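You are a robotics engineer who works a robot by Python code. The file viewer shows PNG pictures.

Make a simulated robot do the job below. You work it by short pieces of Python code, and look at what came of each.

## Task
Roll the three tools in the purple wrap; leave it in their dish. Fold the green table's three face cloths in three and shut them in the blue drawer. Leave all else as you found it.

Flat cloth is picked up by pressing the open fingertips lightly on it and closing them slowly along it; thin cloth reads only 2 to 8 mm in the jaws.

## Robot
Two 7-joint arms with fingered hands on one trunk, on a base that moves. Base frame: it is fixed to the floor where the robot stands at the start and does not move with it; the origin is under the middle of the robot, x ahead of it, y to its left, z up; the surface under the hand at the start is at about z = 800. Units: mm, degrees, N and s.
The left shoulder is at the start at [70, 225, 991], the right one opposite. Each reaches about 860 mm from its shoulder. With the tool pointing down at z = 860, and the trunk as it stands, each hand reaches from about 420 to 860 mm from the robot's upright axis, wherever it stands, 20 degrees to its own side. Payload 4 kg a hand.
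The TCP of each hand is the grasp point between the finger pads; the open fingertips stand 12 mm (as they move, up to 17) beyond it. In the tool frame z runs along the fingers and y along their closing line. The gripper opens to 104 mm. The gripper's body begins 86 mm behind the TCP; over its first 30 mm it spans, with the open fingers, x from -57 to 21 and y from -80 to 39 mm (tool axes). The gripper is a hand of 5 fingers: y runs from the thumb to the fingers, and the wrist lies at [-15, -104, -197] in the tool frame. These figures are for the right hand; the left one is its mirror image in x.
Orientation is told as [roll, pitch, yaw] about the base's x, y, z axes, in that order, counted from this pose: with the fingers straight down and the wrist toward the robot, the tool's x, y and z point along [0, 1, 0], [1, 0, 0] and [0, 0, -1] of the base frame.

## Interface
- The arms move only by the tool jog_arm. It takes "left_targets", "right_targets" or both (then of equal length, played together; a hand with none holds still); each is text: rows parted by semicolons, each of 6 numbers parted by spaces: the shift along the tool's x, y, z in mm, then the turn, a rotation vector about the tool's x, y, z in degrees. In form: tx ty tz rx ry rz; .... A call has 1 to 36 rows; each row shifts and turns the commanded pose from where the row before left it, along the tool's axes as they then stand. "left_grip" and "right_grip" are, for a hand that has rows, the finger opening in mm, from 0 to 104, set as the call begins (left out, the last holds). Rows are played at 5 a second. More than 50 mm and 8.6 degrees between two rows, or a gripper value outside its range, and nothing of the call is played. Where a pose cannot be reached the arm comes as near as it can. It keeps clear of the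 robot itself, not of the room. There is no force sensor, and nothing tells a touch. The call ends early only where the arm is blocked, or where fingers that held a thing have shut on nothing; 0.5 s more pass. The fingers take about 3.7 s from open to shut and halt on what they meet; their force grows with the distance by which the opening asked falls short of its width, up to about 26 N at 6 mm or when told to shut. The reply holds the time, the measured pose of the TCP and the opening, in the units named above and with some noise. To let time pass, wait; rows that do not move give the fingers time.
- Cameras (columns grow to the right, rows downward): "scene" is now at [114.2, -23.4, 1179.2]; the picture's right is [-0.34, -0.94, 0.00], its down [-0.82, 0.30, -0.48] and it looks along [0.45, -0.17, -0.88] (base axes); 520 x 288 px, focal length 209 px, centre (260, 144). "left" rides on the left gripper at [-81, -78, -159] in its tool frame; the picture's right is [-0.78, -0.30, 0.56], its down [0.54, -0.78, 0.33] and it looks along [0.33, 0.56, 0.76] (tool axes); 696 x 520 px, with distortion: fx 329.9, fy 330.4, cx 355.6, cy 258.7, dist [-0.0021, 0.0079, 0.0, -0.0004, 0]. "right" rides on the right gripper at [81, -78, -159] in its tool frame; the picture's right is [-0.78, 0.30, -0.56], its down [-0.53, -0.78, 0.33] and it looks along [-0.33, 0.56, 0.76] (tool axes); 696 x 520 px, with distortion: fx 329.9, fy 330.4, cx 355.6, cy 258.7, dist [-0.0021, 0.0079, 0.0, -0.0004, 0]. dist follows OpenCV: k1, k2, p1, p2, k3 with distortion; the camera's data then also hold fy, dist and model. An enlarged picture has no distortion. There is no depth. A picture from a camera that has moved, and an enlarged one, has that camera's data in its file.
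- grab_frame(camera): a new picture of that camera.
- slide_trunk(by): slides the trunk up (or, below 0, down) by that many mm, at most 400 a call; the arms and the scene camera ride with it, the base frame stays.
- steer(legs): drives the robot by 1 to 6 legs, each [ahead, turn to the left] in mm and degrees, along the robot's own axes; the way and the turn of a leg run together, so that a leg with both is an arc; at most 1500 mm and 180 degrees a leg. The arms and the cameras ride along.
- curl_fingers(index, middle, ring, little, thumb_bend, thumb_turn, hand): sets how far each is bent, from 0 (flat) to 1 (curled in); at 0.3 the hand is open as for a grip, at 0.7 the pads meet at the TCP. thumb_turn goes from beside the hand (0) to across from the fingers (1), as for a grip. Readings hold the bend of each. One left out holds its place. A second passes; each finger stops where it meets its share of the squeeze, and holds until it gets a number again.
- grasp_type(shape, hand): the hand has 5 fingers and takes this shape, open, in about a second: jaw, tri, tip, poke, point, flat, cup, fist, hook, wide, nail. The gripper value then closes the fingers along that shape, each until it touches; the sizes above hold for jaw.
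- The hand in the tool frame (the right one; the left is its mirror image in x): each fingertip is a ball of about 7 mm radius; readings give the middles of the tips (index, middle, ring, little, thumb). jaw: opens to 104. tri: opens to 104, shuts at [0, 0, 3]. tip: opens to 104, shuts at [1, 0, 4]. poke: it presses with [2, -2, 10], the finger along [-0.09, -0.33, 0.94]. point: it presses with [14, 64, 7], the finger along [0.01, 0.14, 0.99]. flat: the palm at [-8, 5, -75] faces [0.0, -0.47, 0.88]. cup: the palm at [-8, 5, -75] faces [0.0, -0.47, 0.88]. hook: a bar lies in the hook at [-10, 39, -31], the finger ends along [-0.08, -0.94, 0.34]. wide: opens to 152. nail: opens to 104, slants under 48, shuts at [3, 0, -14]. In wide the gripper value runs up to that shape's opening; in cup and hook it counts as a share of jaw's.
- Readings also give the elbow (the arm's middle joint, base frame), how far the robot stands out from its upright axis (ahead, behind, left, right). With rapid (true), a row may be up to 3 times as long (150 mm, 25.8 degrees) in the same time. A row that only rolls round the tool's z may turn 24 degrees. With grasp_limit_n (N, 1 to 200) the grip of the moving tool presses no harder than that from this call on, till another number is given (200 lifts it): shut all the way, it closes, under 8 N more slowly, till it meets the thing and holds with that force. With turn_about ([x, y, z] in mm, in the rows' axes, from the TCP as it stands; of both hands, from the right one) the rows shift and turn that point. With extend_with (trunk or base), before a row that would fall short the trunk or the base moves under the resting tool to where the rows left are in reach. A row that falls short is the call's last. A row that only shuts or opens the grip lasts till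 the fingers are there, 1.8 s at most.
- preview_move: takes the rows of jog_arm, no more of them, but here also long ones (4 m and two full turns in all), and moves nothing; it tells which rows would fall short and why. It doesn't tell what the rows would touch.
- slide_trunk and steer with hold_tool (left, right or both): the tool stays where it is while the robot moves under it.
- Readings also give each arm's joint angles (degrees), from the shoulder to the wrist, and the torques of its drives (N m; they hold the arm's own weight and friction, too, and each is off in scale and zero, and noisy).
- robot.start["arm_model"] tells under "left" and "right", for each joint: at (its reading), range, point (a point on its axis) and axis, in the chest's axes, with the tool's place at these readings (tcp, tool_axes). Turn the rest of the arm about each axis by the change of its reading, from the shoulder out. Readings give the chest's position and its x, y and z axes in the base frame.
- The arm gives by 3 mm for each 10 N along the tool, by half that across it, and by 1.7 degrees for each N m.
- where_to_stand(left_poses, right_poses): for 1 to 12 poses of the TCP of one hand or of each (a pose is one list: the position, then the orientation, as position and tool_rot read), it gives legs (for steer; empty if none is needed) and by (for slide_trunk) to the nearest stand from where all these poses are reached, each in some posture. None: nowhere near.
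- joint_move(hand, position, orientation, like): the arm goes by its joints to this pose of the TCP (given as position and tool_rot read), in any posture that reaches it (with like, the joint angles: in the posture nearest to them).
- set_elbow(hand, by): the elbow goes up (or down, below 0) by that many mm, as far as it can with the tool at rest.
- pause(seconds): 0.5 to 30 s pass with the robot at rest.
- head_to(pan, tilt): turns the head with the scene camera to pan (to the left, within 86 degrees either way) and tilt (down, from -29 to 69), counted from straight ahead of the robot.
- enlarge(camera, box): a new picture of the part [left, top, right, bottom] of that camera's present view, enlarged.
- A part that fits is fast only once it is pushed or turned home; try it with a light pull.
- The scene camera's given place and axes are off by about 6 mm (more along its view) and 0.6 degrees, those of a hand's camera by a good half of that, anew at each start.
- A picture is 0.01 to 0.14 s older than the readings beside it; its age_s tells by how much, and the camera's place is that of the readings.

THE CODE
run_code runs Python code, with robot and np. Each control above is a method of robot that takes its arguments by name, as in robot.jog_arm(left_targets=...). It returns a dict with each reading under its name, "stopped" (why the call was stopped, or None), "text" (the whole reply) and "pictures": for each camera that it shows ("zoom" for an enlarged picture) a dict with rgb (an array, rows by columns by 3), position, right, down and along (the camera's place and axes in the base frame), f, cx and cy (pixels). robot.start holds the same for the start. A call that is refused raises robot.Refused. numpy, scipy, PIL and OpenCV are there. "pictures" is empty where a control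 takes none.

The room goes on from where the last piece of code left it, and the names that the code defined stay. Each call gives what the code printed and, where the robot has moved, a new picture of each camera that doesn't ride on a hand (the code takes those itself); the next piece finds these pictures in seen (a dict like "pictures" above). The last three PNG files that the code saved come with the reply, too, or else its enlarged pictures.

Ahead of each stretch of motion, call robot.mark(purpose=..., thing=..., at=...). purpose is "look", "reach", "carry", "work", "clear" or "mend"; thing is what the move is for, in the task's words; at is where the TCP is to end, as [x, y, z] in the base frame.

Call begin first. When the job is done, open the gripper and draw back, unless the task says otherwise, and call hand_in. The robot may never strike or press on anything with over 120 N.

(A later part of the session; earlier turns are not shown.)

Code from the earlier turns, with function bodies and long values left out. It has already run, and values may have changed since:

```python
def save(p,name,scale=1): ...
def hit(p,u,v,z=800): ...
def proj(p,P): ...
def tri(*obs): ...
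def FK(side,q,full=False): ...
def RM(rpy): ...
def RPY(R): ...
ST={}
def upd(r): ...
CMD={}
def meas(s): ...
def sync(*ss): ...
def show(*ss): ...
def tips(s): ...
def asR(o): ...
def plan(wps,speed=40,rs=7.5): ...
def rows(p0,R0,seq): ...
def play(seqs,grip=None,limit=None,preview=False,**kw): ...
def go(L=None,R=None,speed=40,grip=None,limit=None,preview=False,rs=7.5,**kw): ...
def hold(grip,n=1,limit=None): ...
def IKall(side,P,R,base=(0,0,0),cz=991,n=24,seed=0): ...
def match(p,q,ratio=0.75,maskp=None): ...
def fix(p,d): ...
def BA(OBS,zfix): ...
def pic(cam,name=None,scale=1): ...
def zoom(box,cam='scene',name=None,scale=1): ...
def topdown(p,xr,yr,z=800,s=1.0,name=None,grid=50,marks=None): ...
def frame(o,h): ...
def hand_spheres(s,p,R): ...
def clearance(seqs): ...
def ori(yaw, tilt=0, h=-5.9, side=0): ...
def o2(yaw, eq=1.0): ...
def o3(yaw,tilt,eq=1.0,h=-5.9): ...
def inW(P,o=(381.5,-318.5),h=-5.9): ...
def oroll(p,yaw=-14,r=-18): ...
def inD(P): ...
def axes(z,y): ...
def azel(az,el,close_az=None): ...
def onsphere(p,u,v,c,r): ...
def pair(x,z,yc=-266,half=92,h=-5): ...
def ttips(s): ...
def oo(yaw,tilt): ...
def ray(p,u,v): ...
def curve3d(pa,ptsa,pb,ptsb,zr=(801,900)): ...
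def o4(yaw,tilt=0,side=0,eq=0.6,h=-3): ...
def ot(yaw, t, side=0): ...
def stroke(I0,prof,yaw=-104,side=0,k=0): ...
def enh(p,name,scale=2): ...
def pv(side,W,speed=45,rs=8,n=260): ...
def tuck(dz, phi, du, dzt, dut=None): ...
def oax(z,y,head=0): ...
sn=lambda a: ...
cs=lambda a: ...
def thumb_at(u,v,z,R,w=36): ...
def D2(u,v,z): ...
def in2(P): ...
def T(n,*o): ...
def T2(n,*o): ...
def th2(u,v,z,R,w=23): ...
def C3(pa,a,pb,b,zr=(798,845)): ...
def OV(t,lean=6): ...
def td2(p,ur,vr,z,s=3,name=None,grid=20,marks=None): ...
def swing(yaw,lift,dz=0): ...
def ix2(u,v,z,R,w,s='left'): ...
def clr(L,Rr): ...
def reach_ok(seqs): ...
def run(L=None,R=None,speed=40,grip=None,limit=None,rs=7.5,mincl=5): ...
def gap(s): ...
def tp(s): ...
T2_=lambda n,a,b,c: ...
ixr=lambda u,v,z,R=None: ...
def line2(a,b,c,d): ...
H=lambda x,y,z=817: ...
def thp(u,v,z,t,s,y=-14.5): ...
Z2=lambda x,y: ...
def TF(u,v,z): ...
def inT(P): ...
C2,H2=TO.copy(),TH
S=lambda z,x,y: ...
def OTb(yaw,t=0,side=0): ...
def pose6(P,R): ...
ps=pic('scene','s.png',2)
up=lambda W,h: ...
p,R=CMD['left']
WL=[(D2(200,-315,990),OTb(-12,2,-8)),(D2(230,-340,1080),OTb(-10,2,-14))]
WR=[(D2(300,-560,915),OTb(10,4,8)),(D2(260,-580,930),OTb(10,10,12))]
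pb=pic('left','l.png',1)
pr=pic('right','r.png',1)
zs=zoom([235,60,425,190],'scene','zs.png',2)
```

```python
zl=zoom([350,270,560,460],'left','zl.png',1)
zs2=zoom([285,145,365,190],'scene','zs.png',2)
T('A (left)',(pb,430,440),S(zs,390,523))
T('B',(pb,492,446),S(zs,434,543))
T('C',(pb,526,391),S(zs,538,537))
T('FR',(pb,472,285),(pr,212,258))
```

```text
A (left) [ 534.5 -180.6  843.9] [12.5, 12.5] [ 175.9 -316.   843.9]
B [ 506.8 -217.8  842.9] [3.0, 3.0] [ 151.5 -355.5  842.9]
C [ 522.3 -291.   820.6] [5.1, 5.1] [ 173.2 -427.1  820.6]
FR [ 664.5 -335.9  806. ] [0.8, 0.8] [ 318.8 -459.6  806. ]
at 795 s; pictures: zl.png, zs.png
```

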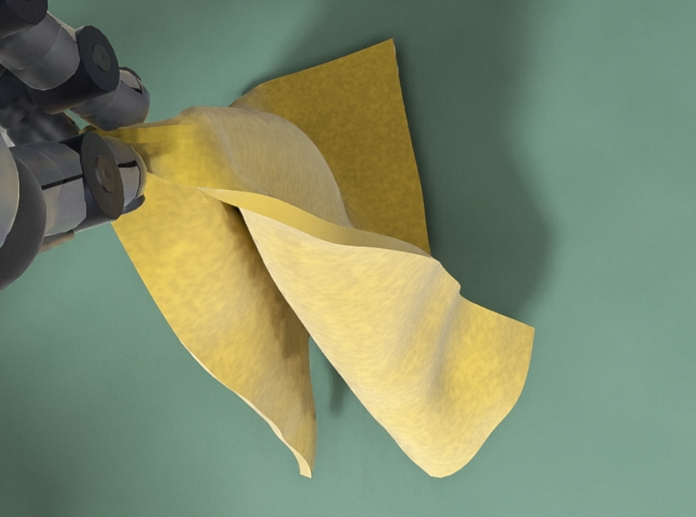

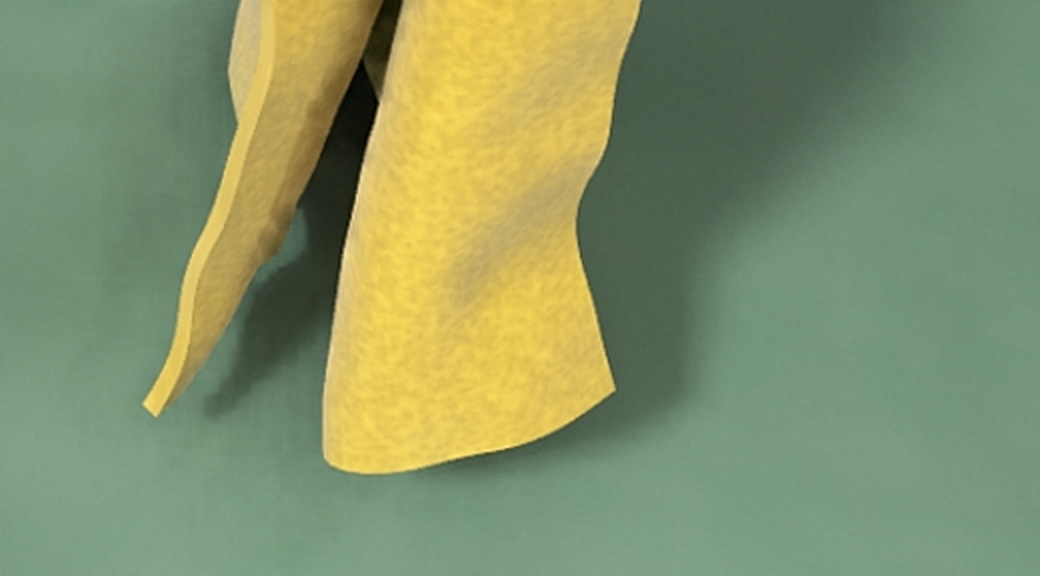

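```python
c=T('C',(zl,534,328),S(zs2,615,390)); T('kink',(zl,460,292),S(zs2,577,215)); T('B',(zl,440,476),S(zs2,345,472)); T('A',(zl,310,477),S(zs2,157,415))
c=in2(c)
ORc=OTb(14,0,26)
robot.mark(purpose='reach',thing='yellow face cloth',at=list(D2(c[0],c[1]+10,c[2]+35)))
WL=[(D2(230,-340,1105),OTb(-10,2,-14))]
WR=[(D2(c[0]+10,c[1]-55,c[2]+50),ORc)]
print(run(WL,WR,24,grip={'right':44}))
upd(robot.pause(seconds=1.0))
show(); tp('right')
pb=pic('left','l.png',1); pr=pic('right','r.png',1)
zs2=zoom([275,130,395,198],'scene','zs.png',2)
```

```text
C [ 524.4 -282.1  849.9] [1.3, 1.3] [ 174.6 -418.   849.9]
kink [ 542.2 -265.1  898.2] [1.1, 1.1] [ 190.9 -399.6  898.2]
B [ 508.3 -217.8  846.2] [0.9, 0.9] [ 153.  -355.3  846.2]
A [ 533.7 -178.5  834.5] [1.5, 1.5] [ 175.  -314.   834.5]
True
left pos [ 584.3 -209.3 1105.2] rot [-13.9, -2.4, -15.0] err [-2.  -0.2  0.2] w 0.0 elbow [537.0, 165.0, 1175.0] q [84.8, 10.2, -68.1, 104.6, 51.2, -94.4, 83.3]
right pos [ 528.6 -336.6  901. ] rot [25.7, -0.1, 9.1] err [-1.1  1.2  1.1] w 42.3 elbow [185.0, -590.0, 1180.0] q [83.3, 74.7, -105.9, 114.4, -91.3, 27.0, -155.1]
t 797.5 stopped None
right [[210.0, -457.7, 899.6], [213.1, -472.9, 892.6], [217.6, -488.8, 888.2], [225.7, -505.5, 894.1], [153.5, -477.9, 897.6]] gap 60.0
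at 798 s; pictures: scene, l.png, r.png, zs.png
```

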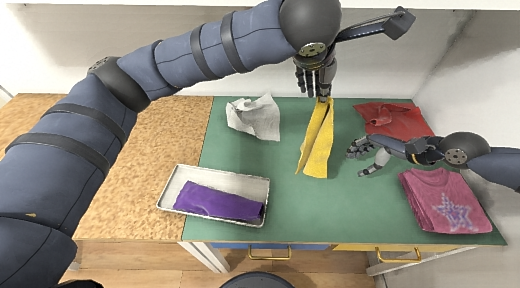

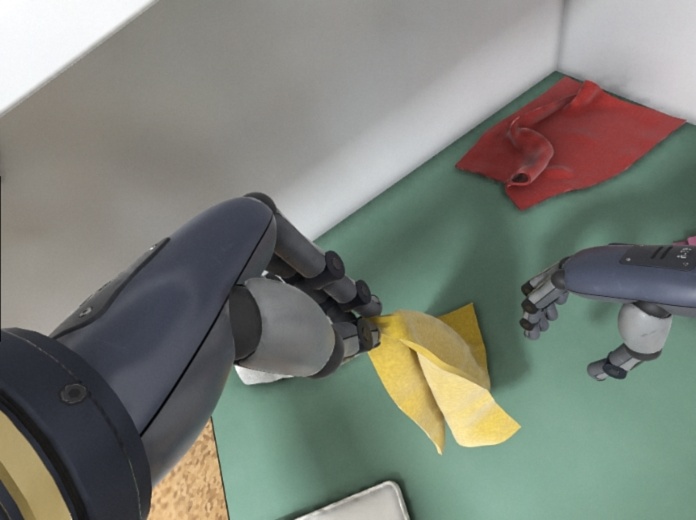

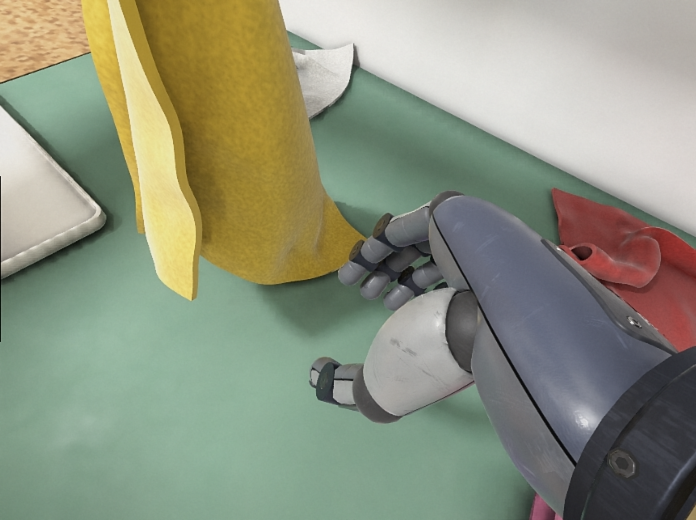

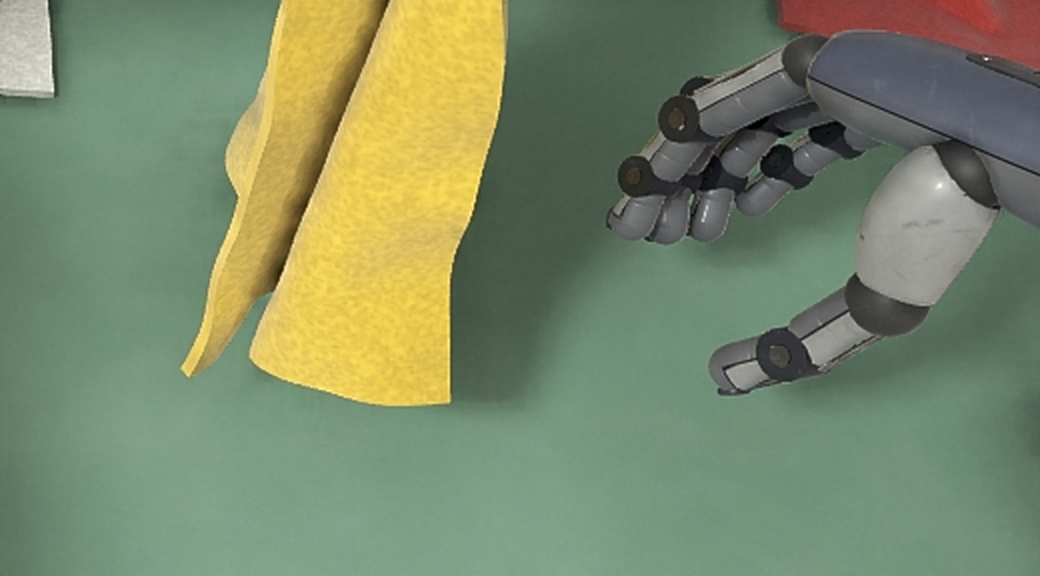

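```python
c=in2(T('C',(pr,194,299),(pb,520,427),S(zs2,450,403)))
k=in2(T('kink',(pr,197,222),(pb,492,398),S(zs2,452,268)))
b=in2(T('bottom',(pr,162,279),(pb,497,444),S(zs2,370,404)))
e1=(k-c)/np.linalg.norm(k-c); e2=(b-c)/np.linalg.norm(b-c); print(e1.round(2),e2.round(2),np.cross(e1,e2).round(2))
g=c+e1*13+e2*11; print(g.round(1))
```

```text
C [ 502.  -252.2  881.6] [0.9, 1.3, 0.9] [ 149.7 -390.2  881.6]
kink [ 527.6 -247.2  925.3] [2.5, 3.7, 1.9] [ 174.8 -383.   925.3]
bottom [ 503.6 -225.9  879.4] [0.1, 0.3, 0.2] [ 149.  -363.8  879.4]
[0.5 0.1 0.9] [-0.   1.  -0.1] [-0.9  0.   0.5]
[ 155.8 -377.4  891.8]
at 798 s; pictures: none, as the robot has not moved
```

```python
ORc=OTb(6,-4,28)
def pinch_at(g,R,s):
    m=1 if s=='right' else -1
    return (D2(*g)-R@np.array([2*m,0,3.5]),R)
G=pinch_at(g,ORc,'right')
robot.mark(purpose='reach',thing='yellow face cloth',at=list(G[0]))
print(run(R=[(G[0]+D2(2,-38,3)-D2(0,0,0),ORc),G],speed=[16,10],grip={'right':34}))
show('right'); tp('right')
pb=pic('left'); zl=zoom([400,320,600,470],'left','zl.png',1); zr=zoom([220,200,460,420],'right','zr.png',1)
zs2=zoom([275,130,395,198],'scene','zs.png',2)
```

```text
True
right pos [ 508.7 -241.8  895.6] rot [28.2, 3.8, 1.0] err [-0.7  1.6  1.6] w 34.9 elbow [229.0, -579.0, 1162.0] q [78.4, 66.4, -103.6, 126.9, -131.1, 35.4, -102.5]
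t 799.8 stopped None
right [[179.1, -369.3, 893.8], [179.8, -385.5, 885.9], [180.7, -401.9, 880.5], [186.0, -418.9, 884.6], [131.1, -380.3, 895.2]] gap 49.3
at 800 s; pictures: scene, zl.png, zr.png, zs.png
```

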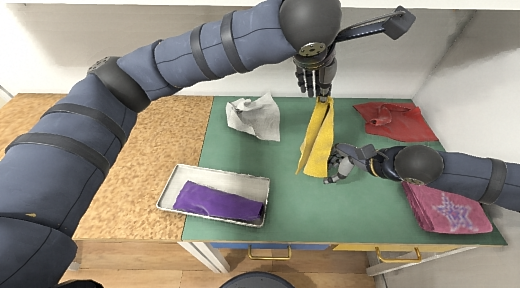

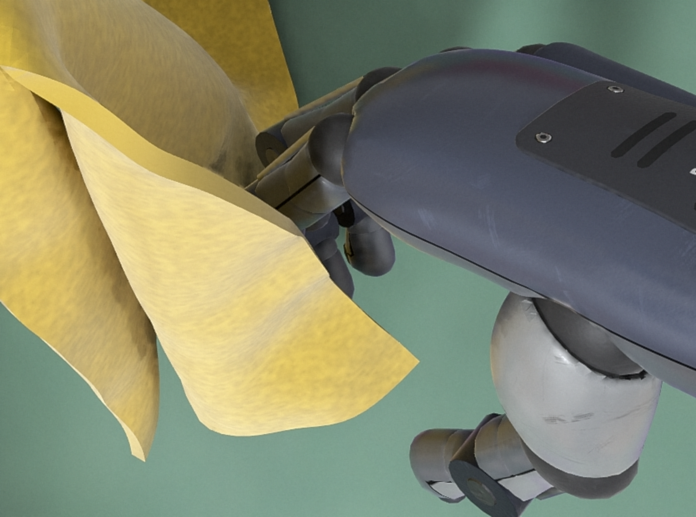

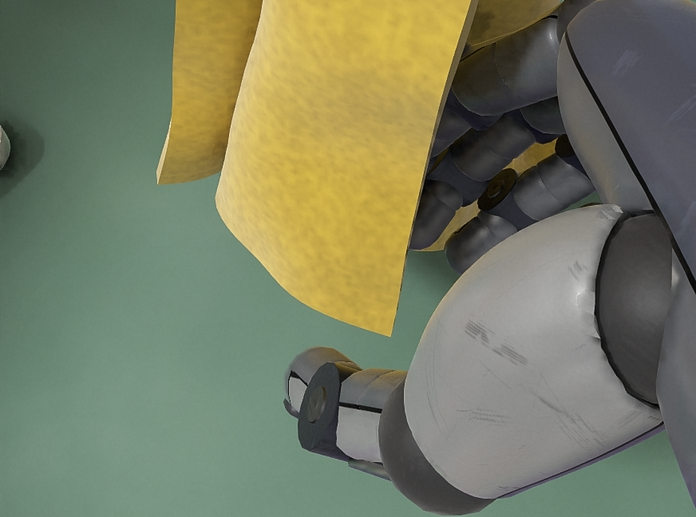

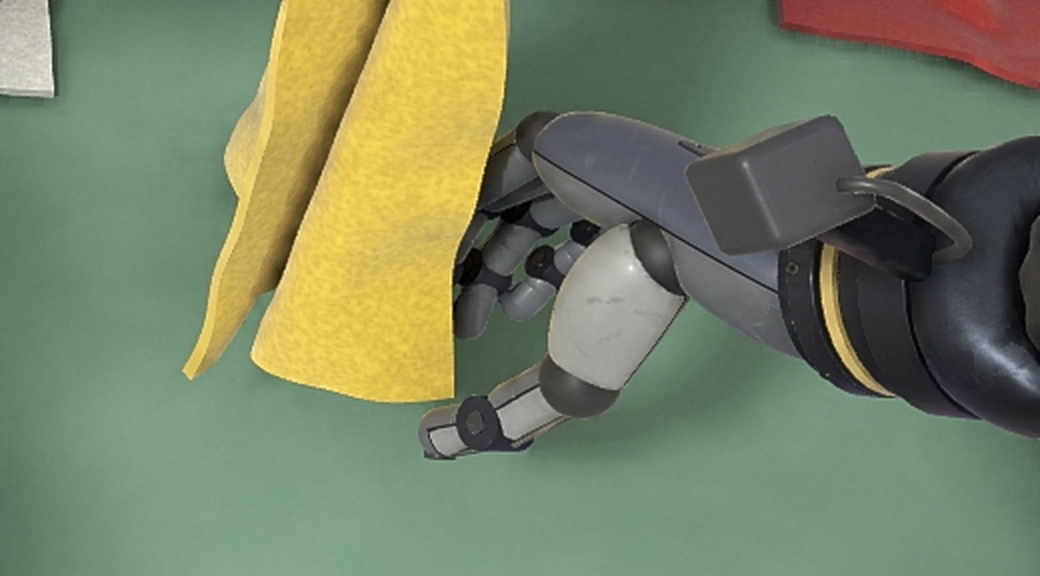

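```python
hold({'right':0},10,14)
tp('right')
robot.mark(purpose='work',thing='yellow face cloth',at=list(D2(220,-510,1085)))
OLh=OTb(-8,0,-12); ORh=OTb(8,0,12)
WL=[(D2(228,-325,1105),OTb(-10,2,-14)),(D2(224,-300,1095),OTb(-9,1,-14)),(D2(220,-290,1085),OLh)]
WR=[(D2(170,-440,940),OTb(8,-3,28)),(D2(200,-490,1020),OTb(8,0,22)),(D2(220,-512,1085),ORh)]
print(clearance(plan({'left':WL,'right':WR},24)))
print(run(WL,WR,24))
upd(robot.pause(seconds=0.8))
show(); tp('left'); tp('right')
pb=pic('left','l.png',1); pr=pic('right','r.png',1)
zs=zoom([235,60,445,200],'scene','zs.png',2)
```

```text
right [[159.9, -369.7, 894.6], [159.3, -386.4, 885.6], [157.1, -405.2, 881.7], [160.9, -422.9, 886.0], [150.2, -377.7, 892.7]] gap 12.7
[99, 108, 118, 121, 117, 113, 111, 108, 100, 93, 88]
True
left pos [ 578.8 -158.3 1085.2] rot [-12.1, -0.4, -12.8] err [-1.8  0.1  0.2] w 0.0 elbow [535.0, 205.0, 1161.0] q [82.1, 17.0, -67.5, 112.3, 52.6, -97.7, 84.6]
right pos [ 560.5 -378.2 1086.3] rot [12.1, -0.2, 2.9] err [-1.1  1.4  1.3] w 0.0 elbow [190.0, -588.0, 1227.0] q [106.0, 73.4, -93.8, 115.2, -91.2, 60.9, -144.2]
t 807.7 stopped None
left [[218.7, -298.2, 1082.3], [222.3, -280.9, 1079.4], [221.6, -263.9, 1079.8], [226.4, -246.5, 1088.5], [208.1, -288.5, 1080.7]] gap 14.5
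right [[222.9, -501.2, 1083.2], [223.7, -519.7, 1079.0], [222.5, -538.9, 1080.1], [226.3, -554.6, 1089.3], [213.6, -509.9, 1082.6]] gap 12.8
at 808 s; pictures: scene, l.png, r.png, zs.png
```

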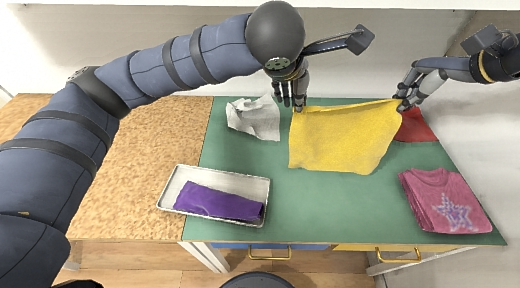

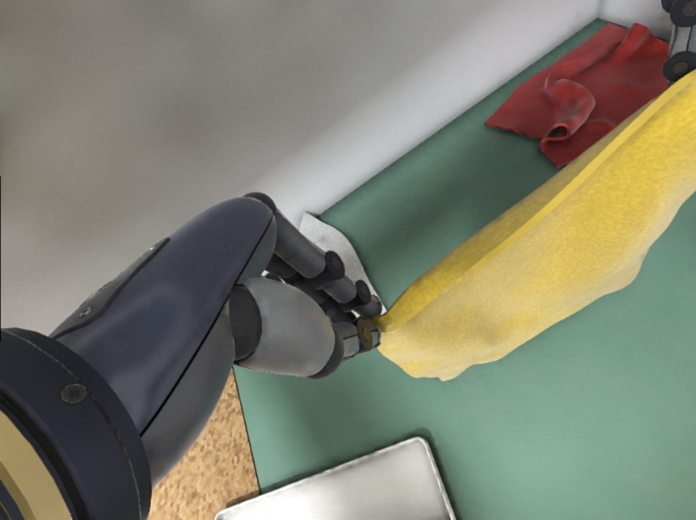

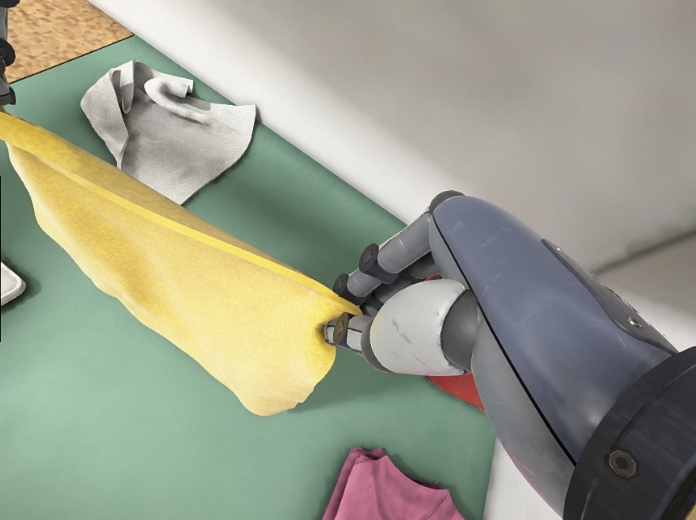

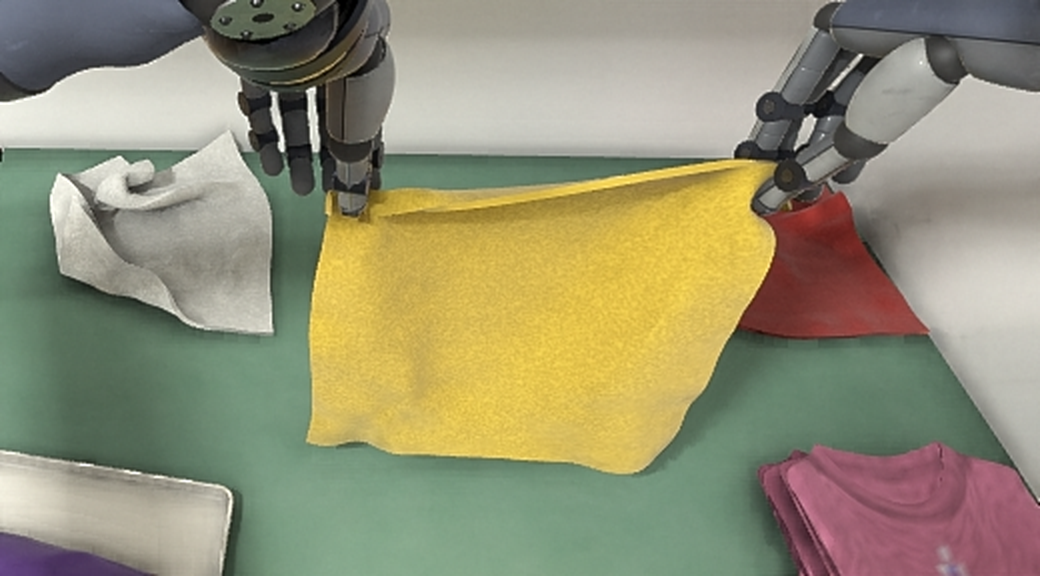

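```python
zs2=zoom([280,90,410,185],'scene','zs.png',2)
zr=zoom([0,100,400,430],'right','zr.png',1)
zl=zoom([370,80,696,400],'left','zl.png',1)
print(zs2['rgb'].shape,zr['rgb'].shape,zl['rgb'].shape)
```

```text
(288, 520, 3) (517, 696, 3) (517, 696, 3)
at 810 s; pictures: zs.png, zr.png, zl.png
```

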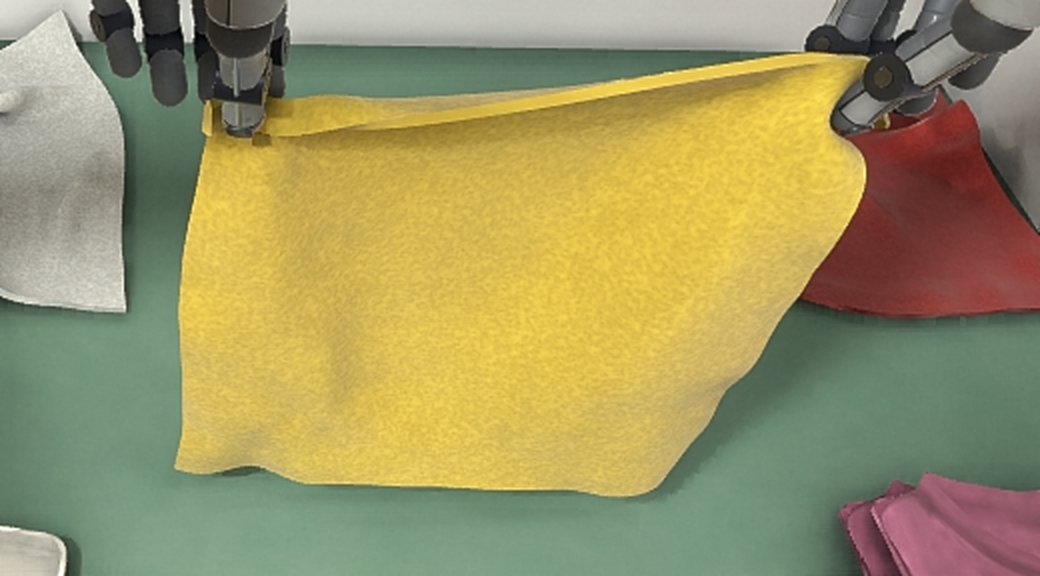

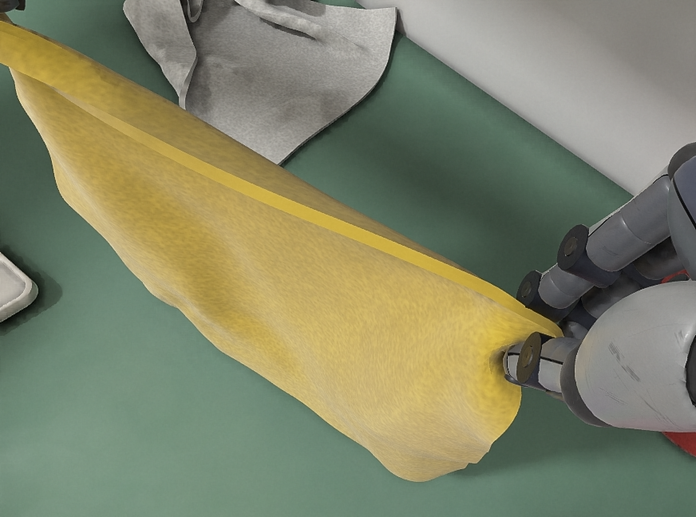

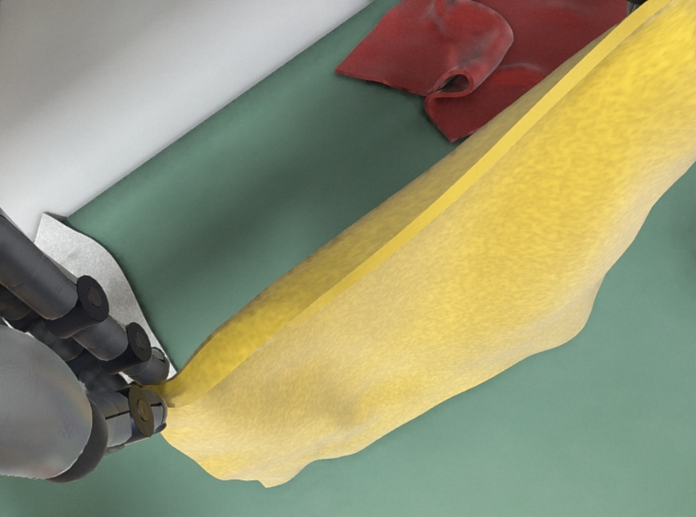

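```python
T('BL corner',S(zs2,175,467),(zl,267,488),(zr,62,195))
T('BR bulge',S(zs2,635,496),(zl,578,337),(zr,420,481))
print('bottom'); C3(zr,[(100,240),(160,298),(220,350),(290,397),(360,447)],zl,[(267,488),(312,461),(350,455),(400,427),(460,392),(520,360),(560,347),(582,330)],(800,900))
print('top edge'); C3(zr,[(60,92),(150,140),(250,192),(350,240),(450,282)],zl,[(175,405),(230,375),(300,320),(380,258),(450,195),(520,120),(600,45),(650,0)],(1030,1110))
```

```text
BL corner [ 555.5 -148.3  912. ] [27.1, 16.3, 29.5] [ 194.1 -282.1  912. ]
BR bulge [ 536.  -392.2  833.2] [3.0, 5.2, 3.7] [ 195.6 -526.7  833.2]
bottom
[([210, -284, 900], '27.5'), ([205, -320, 870], '0.1'), ([206, -355, 815], '0.3'), ([201, -418, 830], '0.1'), ([193, -480, 858], '0.1')]
top edge
[([222, -301, 1034], '0.1'), ([203, -375, 1092], '0.2'), ([212, -400, 1078], '0.0'), ([223, -433, 1065], '0.6'), ([238, -472, 1050], '0.1')]
at 810 s; pictures: none, as the robot has not moved
```

```python
def both(u,z,t=0,vc=-401,half=112,sl=12,yw=8,duL=0,dzL=0):
    return (D2(u+duL,vc+half,z+dzL),OTb(-yw,t,-sl)),(D2(u,vc-half,z),OTb(yw,t,sl))
def run2(pts,speed=25,**kw):
    return run([p[0] for p in pts],[p[1] for p in pts],speed,**kw)
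robot.mark(purpose='work',thing='yellow face cloth',at=list(D2(260,-401,905)))
P=[both(330,1085,10),both(435,1075,18),both(430,1052,18),both(390,1012,16),both(325,955,14),both(260,905,12)]
print(run2(P,[20,18,10,14,18,18]))
show(); tp('left'); tp('right')
pb=pic('left','l.png',1); pr=pic('right','r.png',1)
zs=zoom([235,75,415,190],'scene','zs.png',2)
```

```text
STOPPED stopped in row 10 (right hand): the arm was blocked; the commanded pose is now the measured one
False
left pos [ 726.7 -172.  1083.1] rot [-11.5, -12.9, -13.8] err [0. 0. 0.] w 0.0 elbow [535.0, 204.0, 1154.0] q [81.1, 17.1, -70.1, 90.2, 40.8, -75.7, 67.8]
right pos [ 708.9 -392.5 1081.5] rot [11.7, -12.6, 3.6] err [0. 0. 0.] w 0.0 elbow [283.0, -557.0, 1226.0] q [98.9, 56.4, -95.0, 88.9, -93.2, 42.6, -154.7]
t 812.3 stopped stopped in row 10 (right hand): the arm was blocked; the commanded pose is now the measured one
left [[367.6, -299.3, 1080.6], [372.6, -281.8, 1076.4], [371.7, -265.1, 1078.0], [374.8, -247.6, 1087.3], [357.9, -290.4, 1077.1]] gap 13.6
right [[372.3, -502.6, 1079.6], [374.3, -521.0, 1075.3], [373.2, -540.2, 1075.6], [375.1, -556.2, 1085.1], [363.6, -511.4, 1076.8]] gap 12.7
at 813 s; pictures: scene, l.png, r.png, zs.png
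```

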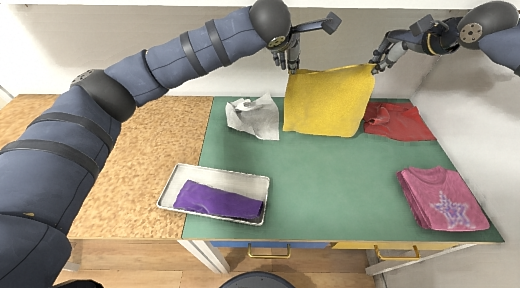

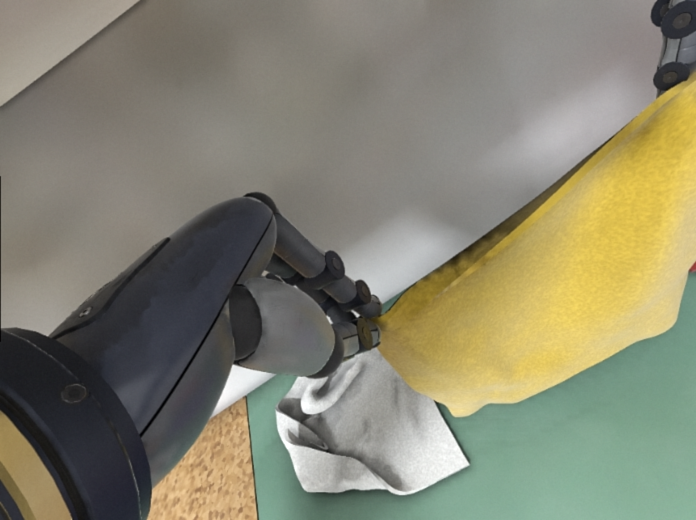

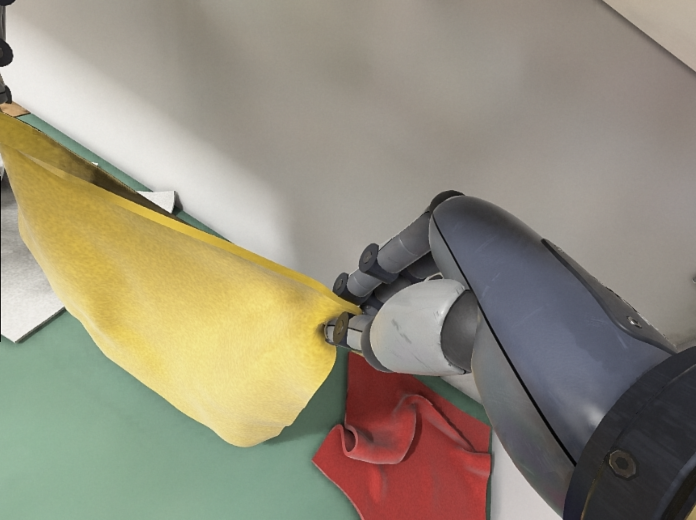

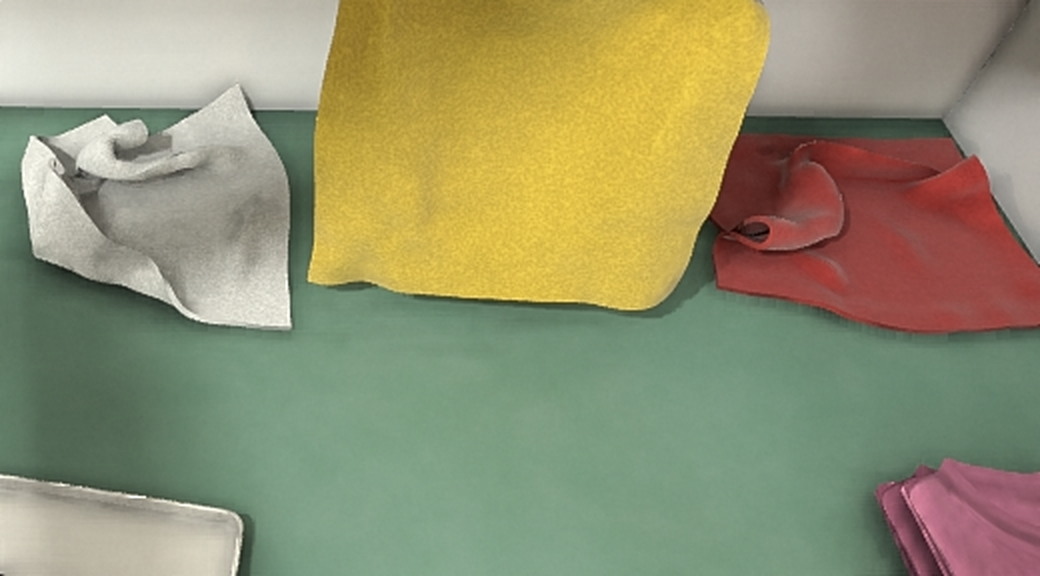

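```python
print(ST['chest position'],ST['robot x, y, heading'],ST['right_joint torques'])
def hit_u(p,x,y,u):
    d=ray(p,x,y); o=np.array(p['position']); n=np.array([cs(H2),sn(H2),0]); t=(u-in2(o)[0])/(d@n); return in2(o+d*t)
print('shelf/wall junction',hit_u(pb,0,105,592).round(0),hit_u(pb,145,0,592).round(0),hit_u(pr,601,0,592).round(0),hit_u(pr,696,73,592).round(0))
zj=hit_u(pb,70,54,592)[2]
print('front edge',np.round(in2(hit(ps,20,4,zj)),0),np.round(in2(hit(ps,260,7,zj)),0),np.round(in2(hit(ps,510,10,zj)),0))
for s in ('left','right'):
    print(s,[(np.round(in2(c),0).tolist(),r) for c,r in hand_spheres(s,*meas(s))[:4]])
ps2=pic('scene','s.png',2); print(in2(ps2['position']))
```

```text
[94.8, -31.1, 1197.1] [101.3, -31.1, -9.6] [19.37, -5.41, 10.06, -3.71, -0.06, -0.93, 0.16]
shelf/wall junction [ 592. -144. 1253.] [ 592. -282. 1250.] [ 592. -544. 1252.] [ 592. -631. 1252.]
front edge [ 284.  231. 1252.] [ 283. -200. 1252.] [ 283. -642. 1252.]
left [([246.0, -320.0, 1233.0], 32), ([245.0, -283.0, 1230.0], 20), ([233.0, -215.0, 1245.0], 50), ([276.0, -234.0, 1198.0], 42)]
right [([248.0, -482.0, 1232.0], 32), ([247.0, -520.0, 1230.0], 20), ([235.0, -587.0, 1244.0], 50), ([278.0, -569.0, 1197.0], 42)]
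[-149.8 -208.4 1394.2]
at 816 s; pictures: s.png
```

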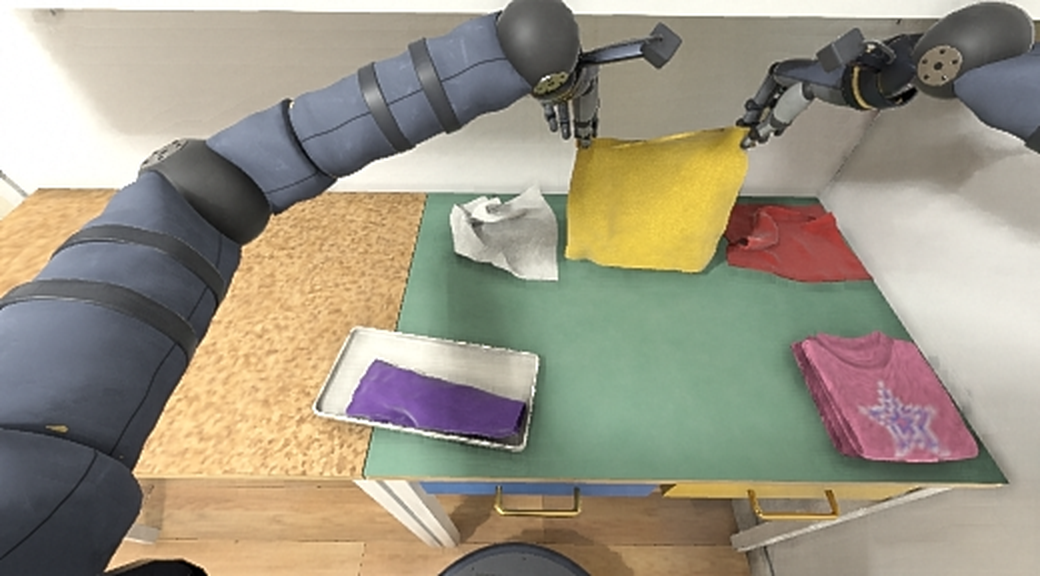

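```python
SHELF=(283,1252)
def shelf_gap(seqs):
    g=[]
    for s in seqs:
        for p,R in seqs[s]:
            for c,r in hand_spheres(s,p,R):
                u,v,z=in2(c); g.append(np.hypot(max(SHELF[0]-u,0),max(SHELF[1]-z,0))-r)
    return round(float(min(g)))
def run(L=None,R=None,speed=40,grip=None,limit=None,rs=7.5,mincl=5,minsh=20):
    w={}
    if L: w['left']=L
    if R: w['right']=R
    seq=plan(w,speed,rs); c=clearance(seq)
    if min(c)<mincl: print('CLEARANCE',c); return False
    if shelf_gap(seq)<minsh: print('SHELF',shelf_gap(seq)); return False
    if not reach_ok(seq): return False
    r=play(seq,grip,limit)
    for s in seq:
        e=meas(s)[0]-CMD[s][0]
        if np.linalg.norm(e)>7: print('OFF',s,e.round(1),r['text'][:200])
    return not r['stopped']
robot.mark(purpose='mend',thing='yellow face cloth',at=list(D2(350,-401,1075)))
P=[both(350,1080,15),both(350,1075,33)]
print(run2(P,10,rs=6,minsh=0))
show(); tp('left'); tp('right'); print(ST['chest position'],shelf_gap({s:[meas(s)] for s in ('left','right')}))
ps2=pic('scene','s.png',2)
```

```text
OFF left [ 5.6 -1.4 -4.3] time_s: 817.2
left_position: [715.8, -170.0, 1070.7]
left_tool_rot: [-11.8, -32.2, -12.7]
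left_gripper_width: 0.0
left_shape: jaw
left_bend: [0.69, 0.71, 0.72, 0.72, 0.7, 1.0]
left_fingertips: [[-7.3,
OFF right [12.3 -0.7 -4.1] time_s: 817.2
left_position: [715.8, -170.0, 1070.7]
left_tool_rot: [-11.8, -32.2, -12.7]
left_gripper_width: 0.0
left_shape: jaw
left_bend: [0.69, 0.71, 0.72, 0.72, 0.7, 1.0]
left_fingertips: [[-7.3,
True
left pos [ 715.8 -170.  1070.7] rot [-11.8, -32.2, -12.7] err [ 5.6 -1.4 -4.3] w 0.0 elbow [525.0, 231.0, 1122.0] q [75.2, 21.8, -76.7, 105.2, 13.4, -73.3, 82.1]
right pos [ 703.3 -392.4 1070.9] rot [12.0, -32.9, 2.8] err [12.3 -0.7 -4.1] w 0.0 elbow [230.0, -580.0, 1189.0] q [87.1, 66.4, -90.4, 103.1, -130.9, 21.4, -127.6]
t 817.2 stopped None
left [[357.5, -298.3, 1069.1], [363.4, -280.8, 1065.7], [361.9, -264.2, 1066.1], [361.6, -246.1, 1074.9], [349.3, -289.8, 1062.2]] gap 13.7
right [[367.2, -503.0, 1071.2], [371.8, -521.3, 1067.2], [369.3, -540.4, 1065.6], [367.8, -556.8, 1074.3], [360.8, -511.8, 1065.1]] gap 12.4
[101.1, -30.9, 1197.0] 71
at 817 s; pictures: scene, s.png
```

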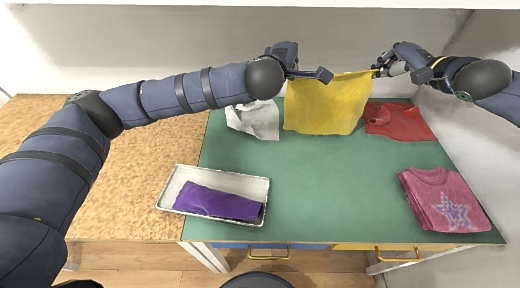

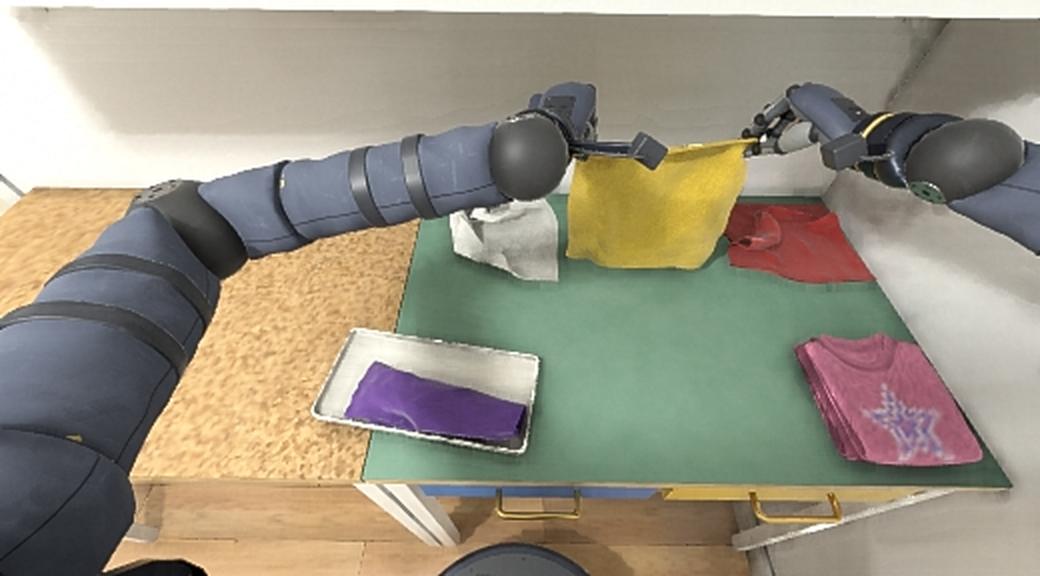

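```python
sync()
robot.mark(purpose='work',thing='yellow face cloth',at=list(D2(255,-401,905)))
P=[both(420,1070,32),both(420,1050,30),both(383,1012,26),both(320,955,20),both(255,905,14)]
print(shelf_gap(plan({'left':[p[0] for p in P],'right':[p[1] for p in P]},15)))
print(run2(P,[14,10,14,18,18]))
show(); tp('left'); tp('right')
pb=pic('left','l.png',1); pr=pic('right','r.png',1)
zs=zoom([235,75,415,190],'scene','zs.png',2)
```

```text
37
True
left pos [ 616.7 -159.8  905.3] rot [-12.1, -14.3, -13.0] err [1.1 0.6 0.3] w 0.0 elbow [495.0, 238.0, 1043.0] q [60.2, 22.2, -82.5, 110.7, 13.0, -77.7, 88.0]
right pos [ 597.  -383.8  905.4] rot [12.1, -14.1, 3.3] err [ 0.6 -0.2  0.4] w 0.0 elbow [193.0, -587.0, 1164.0] q [75.3, 72.2, -97.3, 111.7, -135.7, 24.4, -124.1]
t 821.9 stopped None
left [[257.2, -296.6, 902.9], [262.0, -279.0, 898.6], [260.9, -262.4, 900.0], [263.6, -244.7, 909.0], [247.4, -287.8, 899.1]] gap 13.7
right [[260.2, -503.5, 903.7], [261.9, -521.8, 898.9], [261.0, -541.1, 899.3], [262.7, -557.1, 908.7], [252.4, -512.6, 900.4]] gap 12.5
at 822 s; pictures: scene, l.png, r.png, zs.png
```

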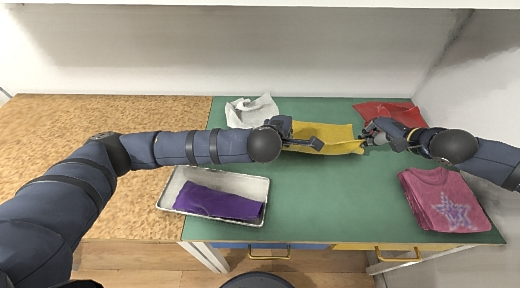

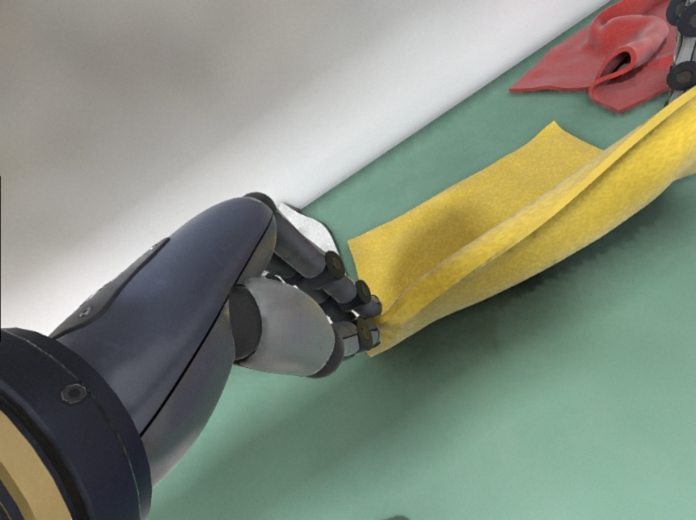

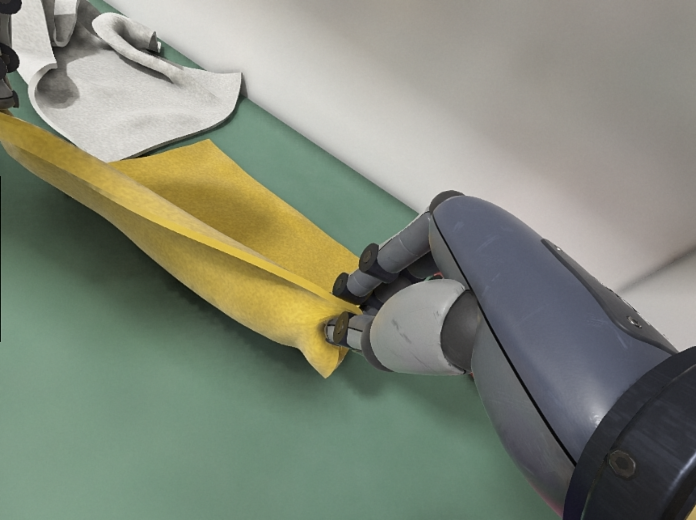

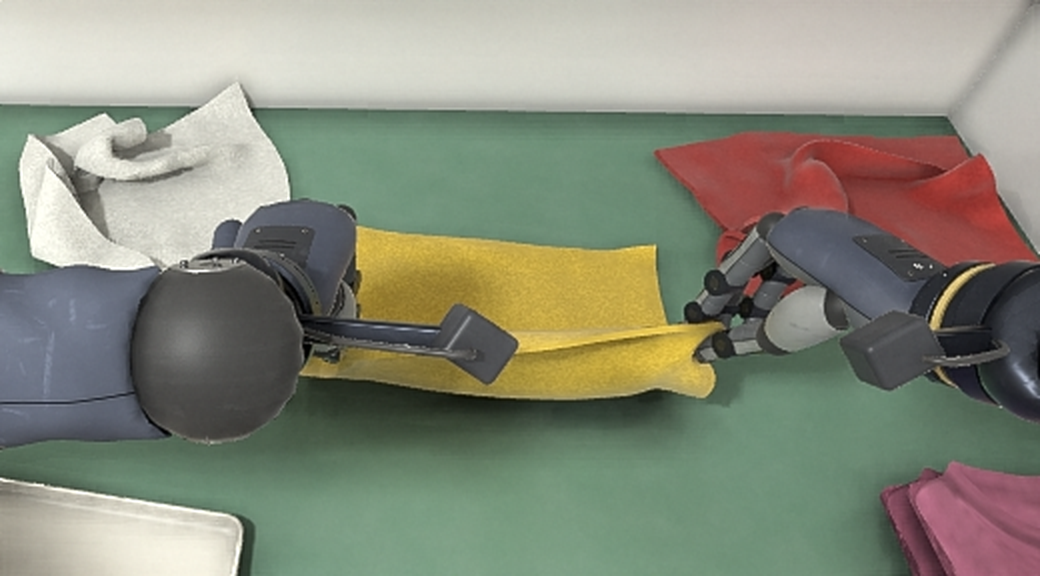

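```python
T('far L',(pb,348,241),(pr,209,140)); T('far R',(pb,555,122),S(zs,655,245))
for q in [(400,380),(470,392),(550,399),(620,396),(705,398)]: print('bend',np.round(in2(hit(zs,q[0]/2,q[1]/2,818)),0))
T('bend R',(pr,328,378),S(zs,708,397)); T('bend L',(pb,370,356),S(zs,303,377))
for q in [(420,233),(500,241),(580,247)]: print('far',np.round(in2(hit(zs,q[0]/2,q[1]/2,805)),0))
```

```text
far L [ 811.9 -182.7  804.5] [0.3, 0.3] [ 452.5 -294.4  804.5]
far R [ 760.7 -443.3  808.6] [0.8, 0.8] [ 423.8 -558.4  808.6]
bend [ 285. -345.  818.]
bend [ 276. -391.  818.]
bend [ 271. -444.  818.]
bend [ 274. -492.  818.]
bend [ 273. -549.  818.]
bend R [ 584.4 -396.   860.3] [0.4, 0.4] [ 244.1 -526.4  860.3]
bend L [ 623.3 -146.1  854. ] [1.5, 1.5] [ 261.5 -274.1  854. ]
far [ 438. -379.  805.]
far [ 430. -440.  805.]
far [ 425. -502.  805.]
at 822 s; pictures: none, as the robot has not moved
```

```python
P=[both(215,885,8,half=114),both(168,878,4,half=114)]
print(run2(P,14))
show(); 
pb=pic('left','l.png',1); pr=pic('right','r.png',1)
zs=zoom([235,90,415,205],'scene','zs.png',2)
```

```text
True
left pos [ 529.5 -150.8  877.8] rot [-12.2, -4.3, -12.9] err [ 0.4  0.2 -0.2] w 0.0 elbow [484.0, 234.0, 1025.0] q [56.4, 21.2, -84.8, 119.1, 17.4, -87.1, 92.7]
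right pos [ 509.2 -377.8  878.1] rot [12.1, -4.2, 3.3] err [-0.3  0.4  0.1] w 0.0 elbow [149.0, -593.0, 1173.0] q [73.9, 80.1, -100.3, 122.1, -131.6, 30.7, -127.1]
t 824.3 stopped None
at 824 s; pictures: scene, l.png, r.png, zs.png
```

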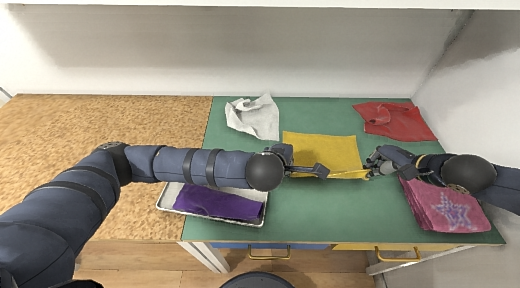

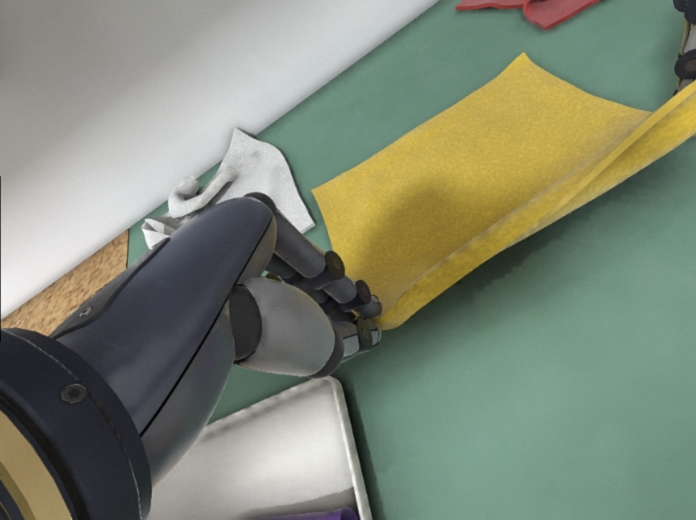

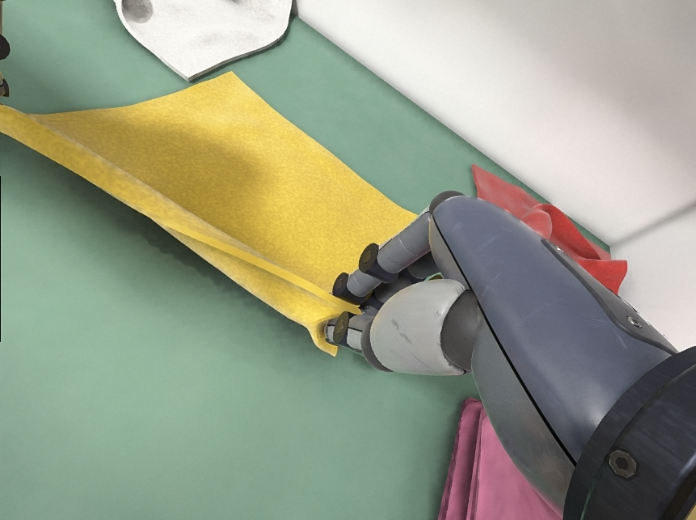

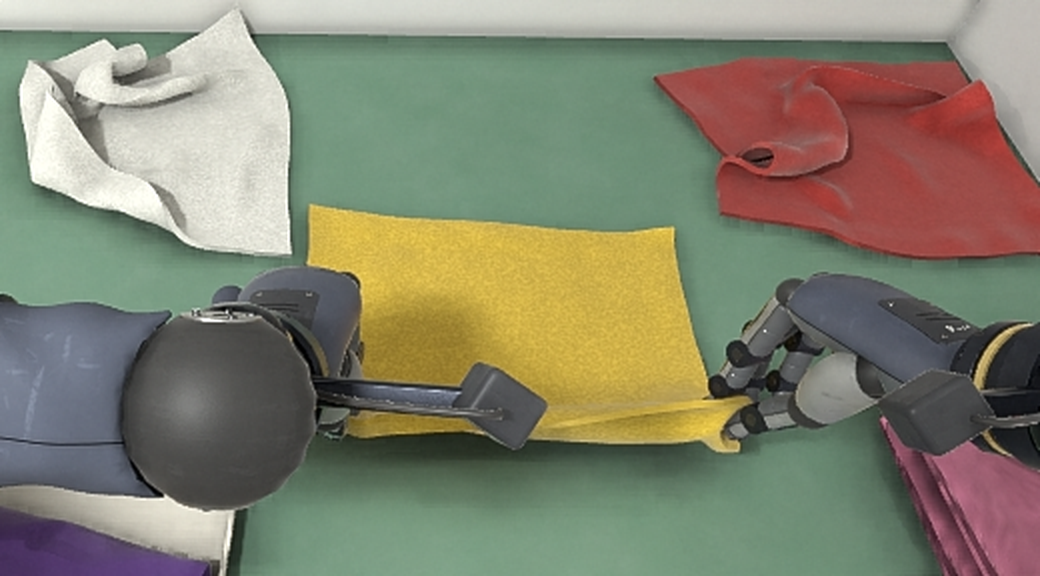

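```python
T('far L',(pb,311,190),(pr,232,71),S(zs,310,206)); T('far R',(pb,524,53),S(zs,674,228))
for q in [(680,270),(690,320),(700,365)]: print('right edge',np.round(in2(hit(zs,q[0]/2,q[1]/2,805)),0))
for q in [(200,86),(170,97),(135,106)]: print('left edge',np.round(in2(hit(pr,q[0],q[1],805)),0))
for q in [(400,217),(500,226),(600,231)]: print('far',np.round(in2(hit(zs,q[0]/2,q[1]/2,805)),0))
zl=zoom([300,250,470,380],'left','zl.png',1); zr=zoom([250,250,420,380],'right','zr.png',1)
td2(zs,(120,450),(-620,-230),805,2,'td.png');
```

```text
far L [ 747.2 -172.4  806.1] [1.1, 0.9, 1.0] [ 387.2 -289.6  806.1]
far R [ 703.4 -436.8  809.4] [0.2, 0.2] [ 366.2 -556.8  809.4]
right edge [ 330. -553.  805.]
right edge [ 286. -548.  805.]
right edge [ 249. -544.  805.]
left edge [ 340. -288.  805.]
left edge [ 304. -285.  805.]
left edge [ 271. -278.  805.]
far [ 377. -357.  805.]
far [ 369. -430.  805.]
far [ 366. -504.  805.]
at 824 s; pictures: zl.png, zr.png, td.png
```

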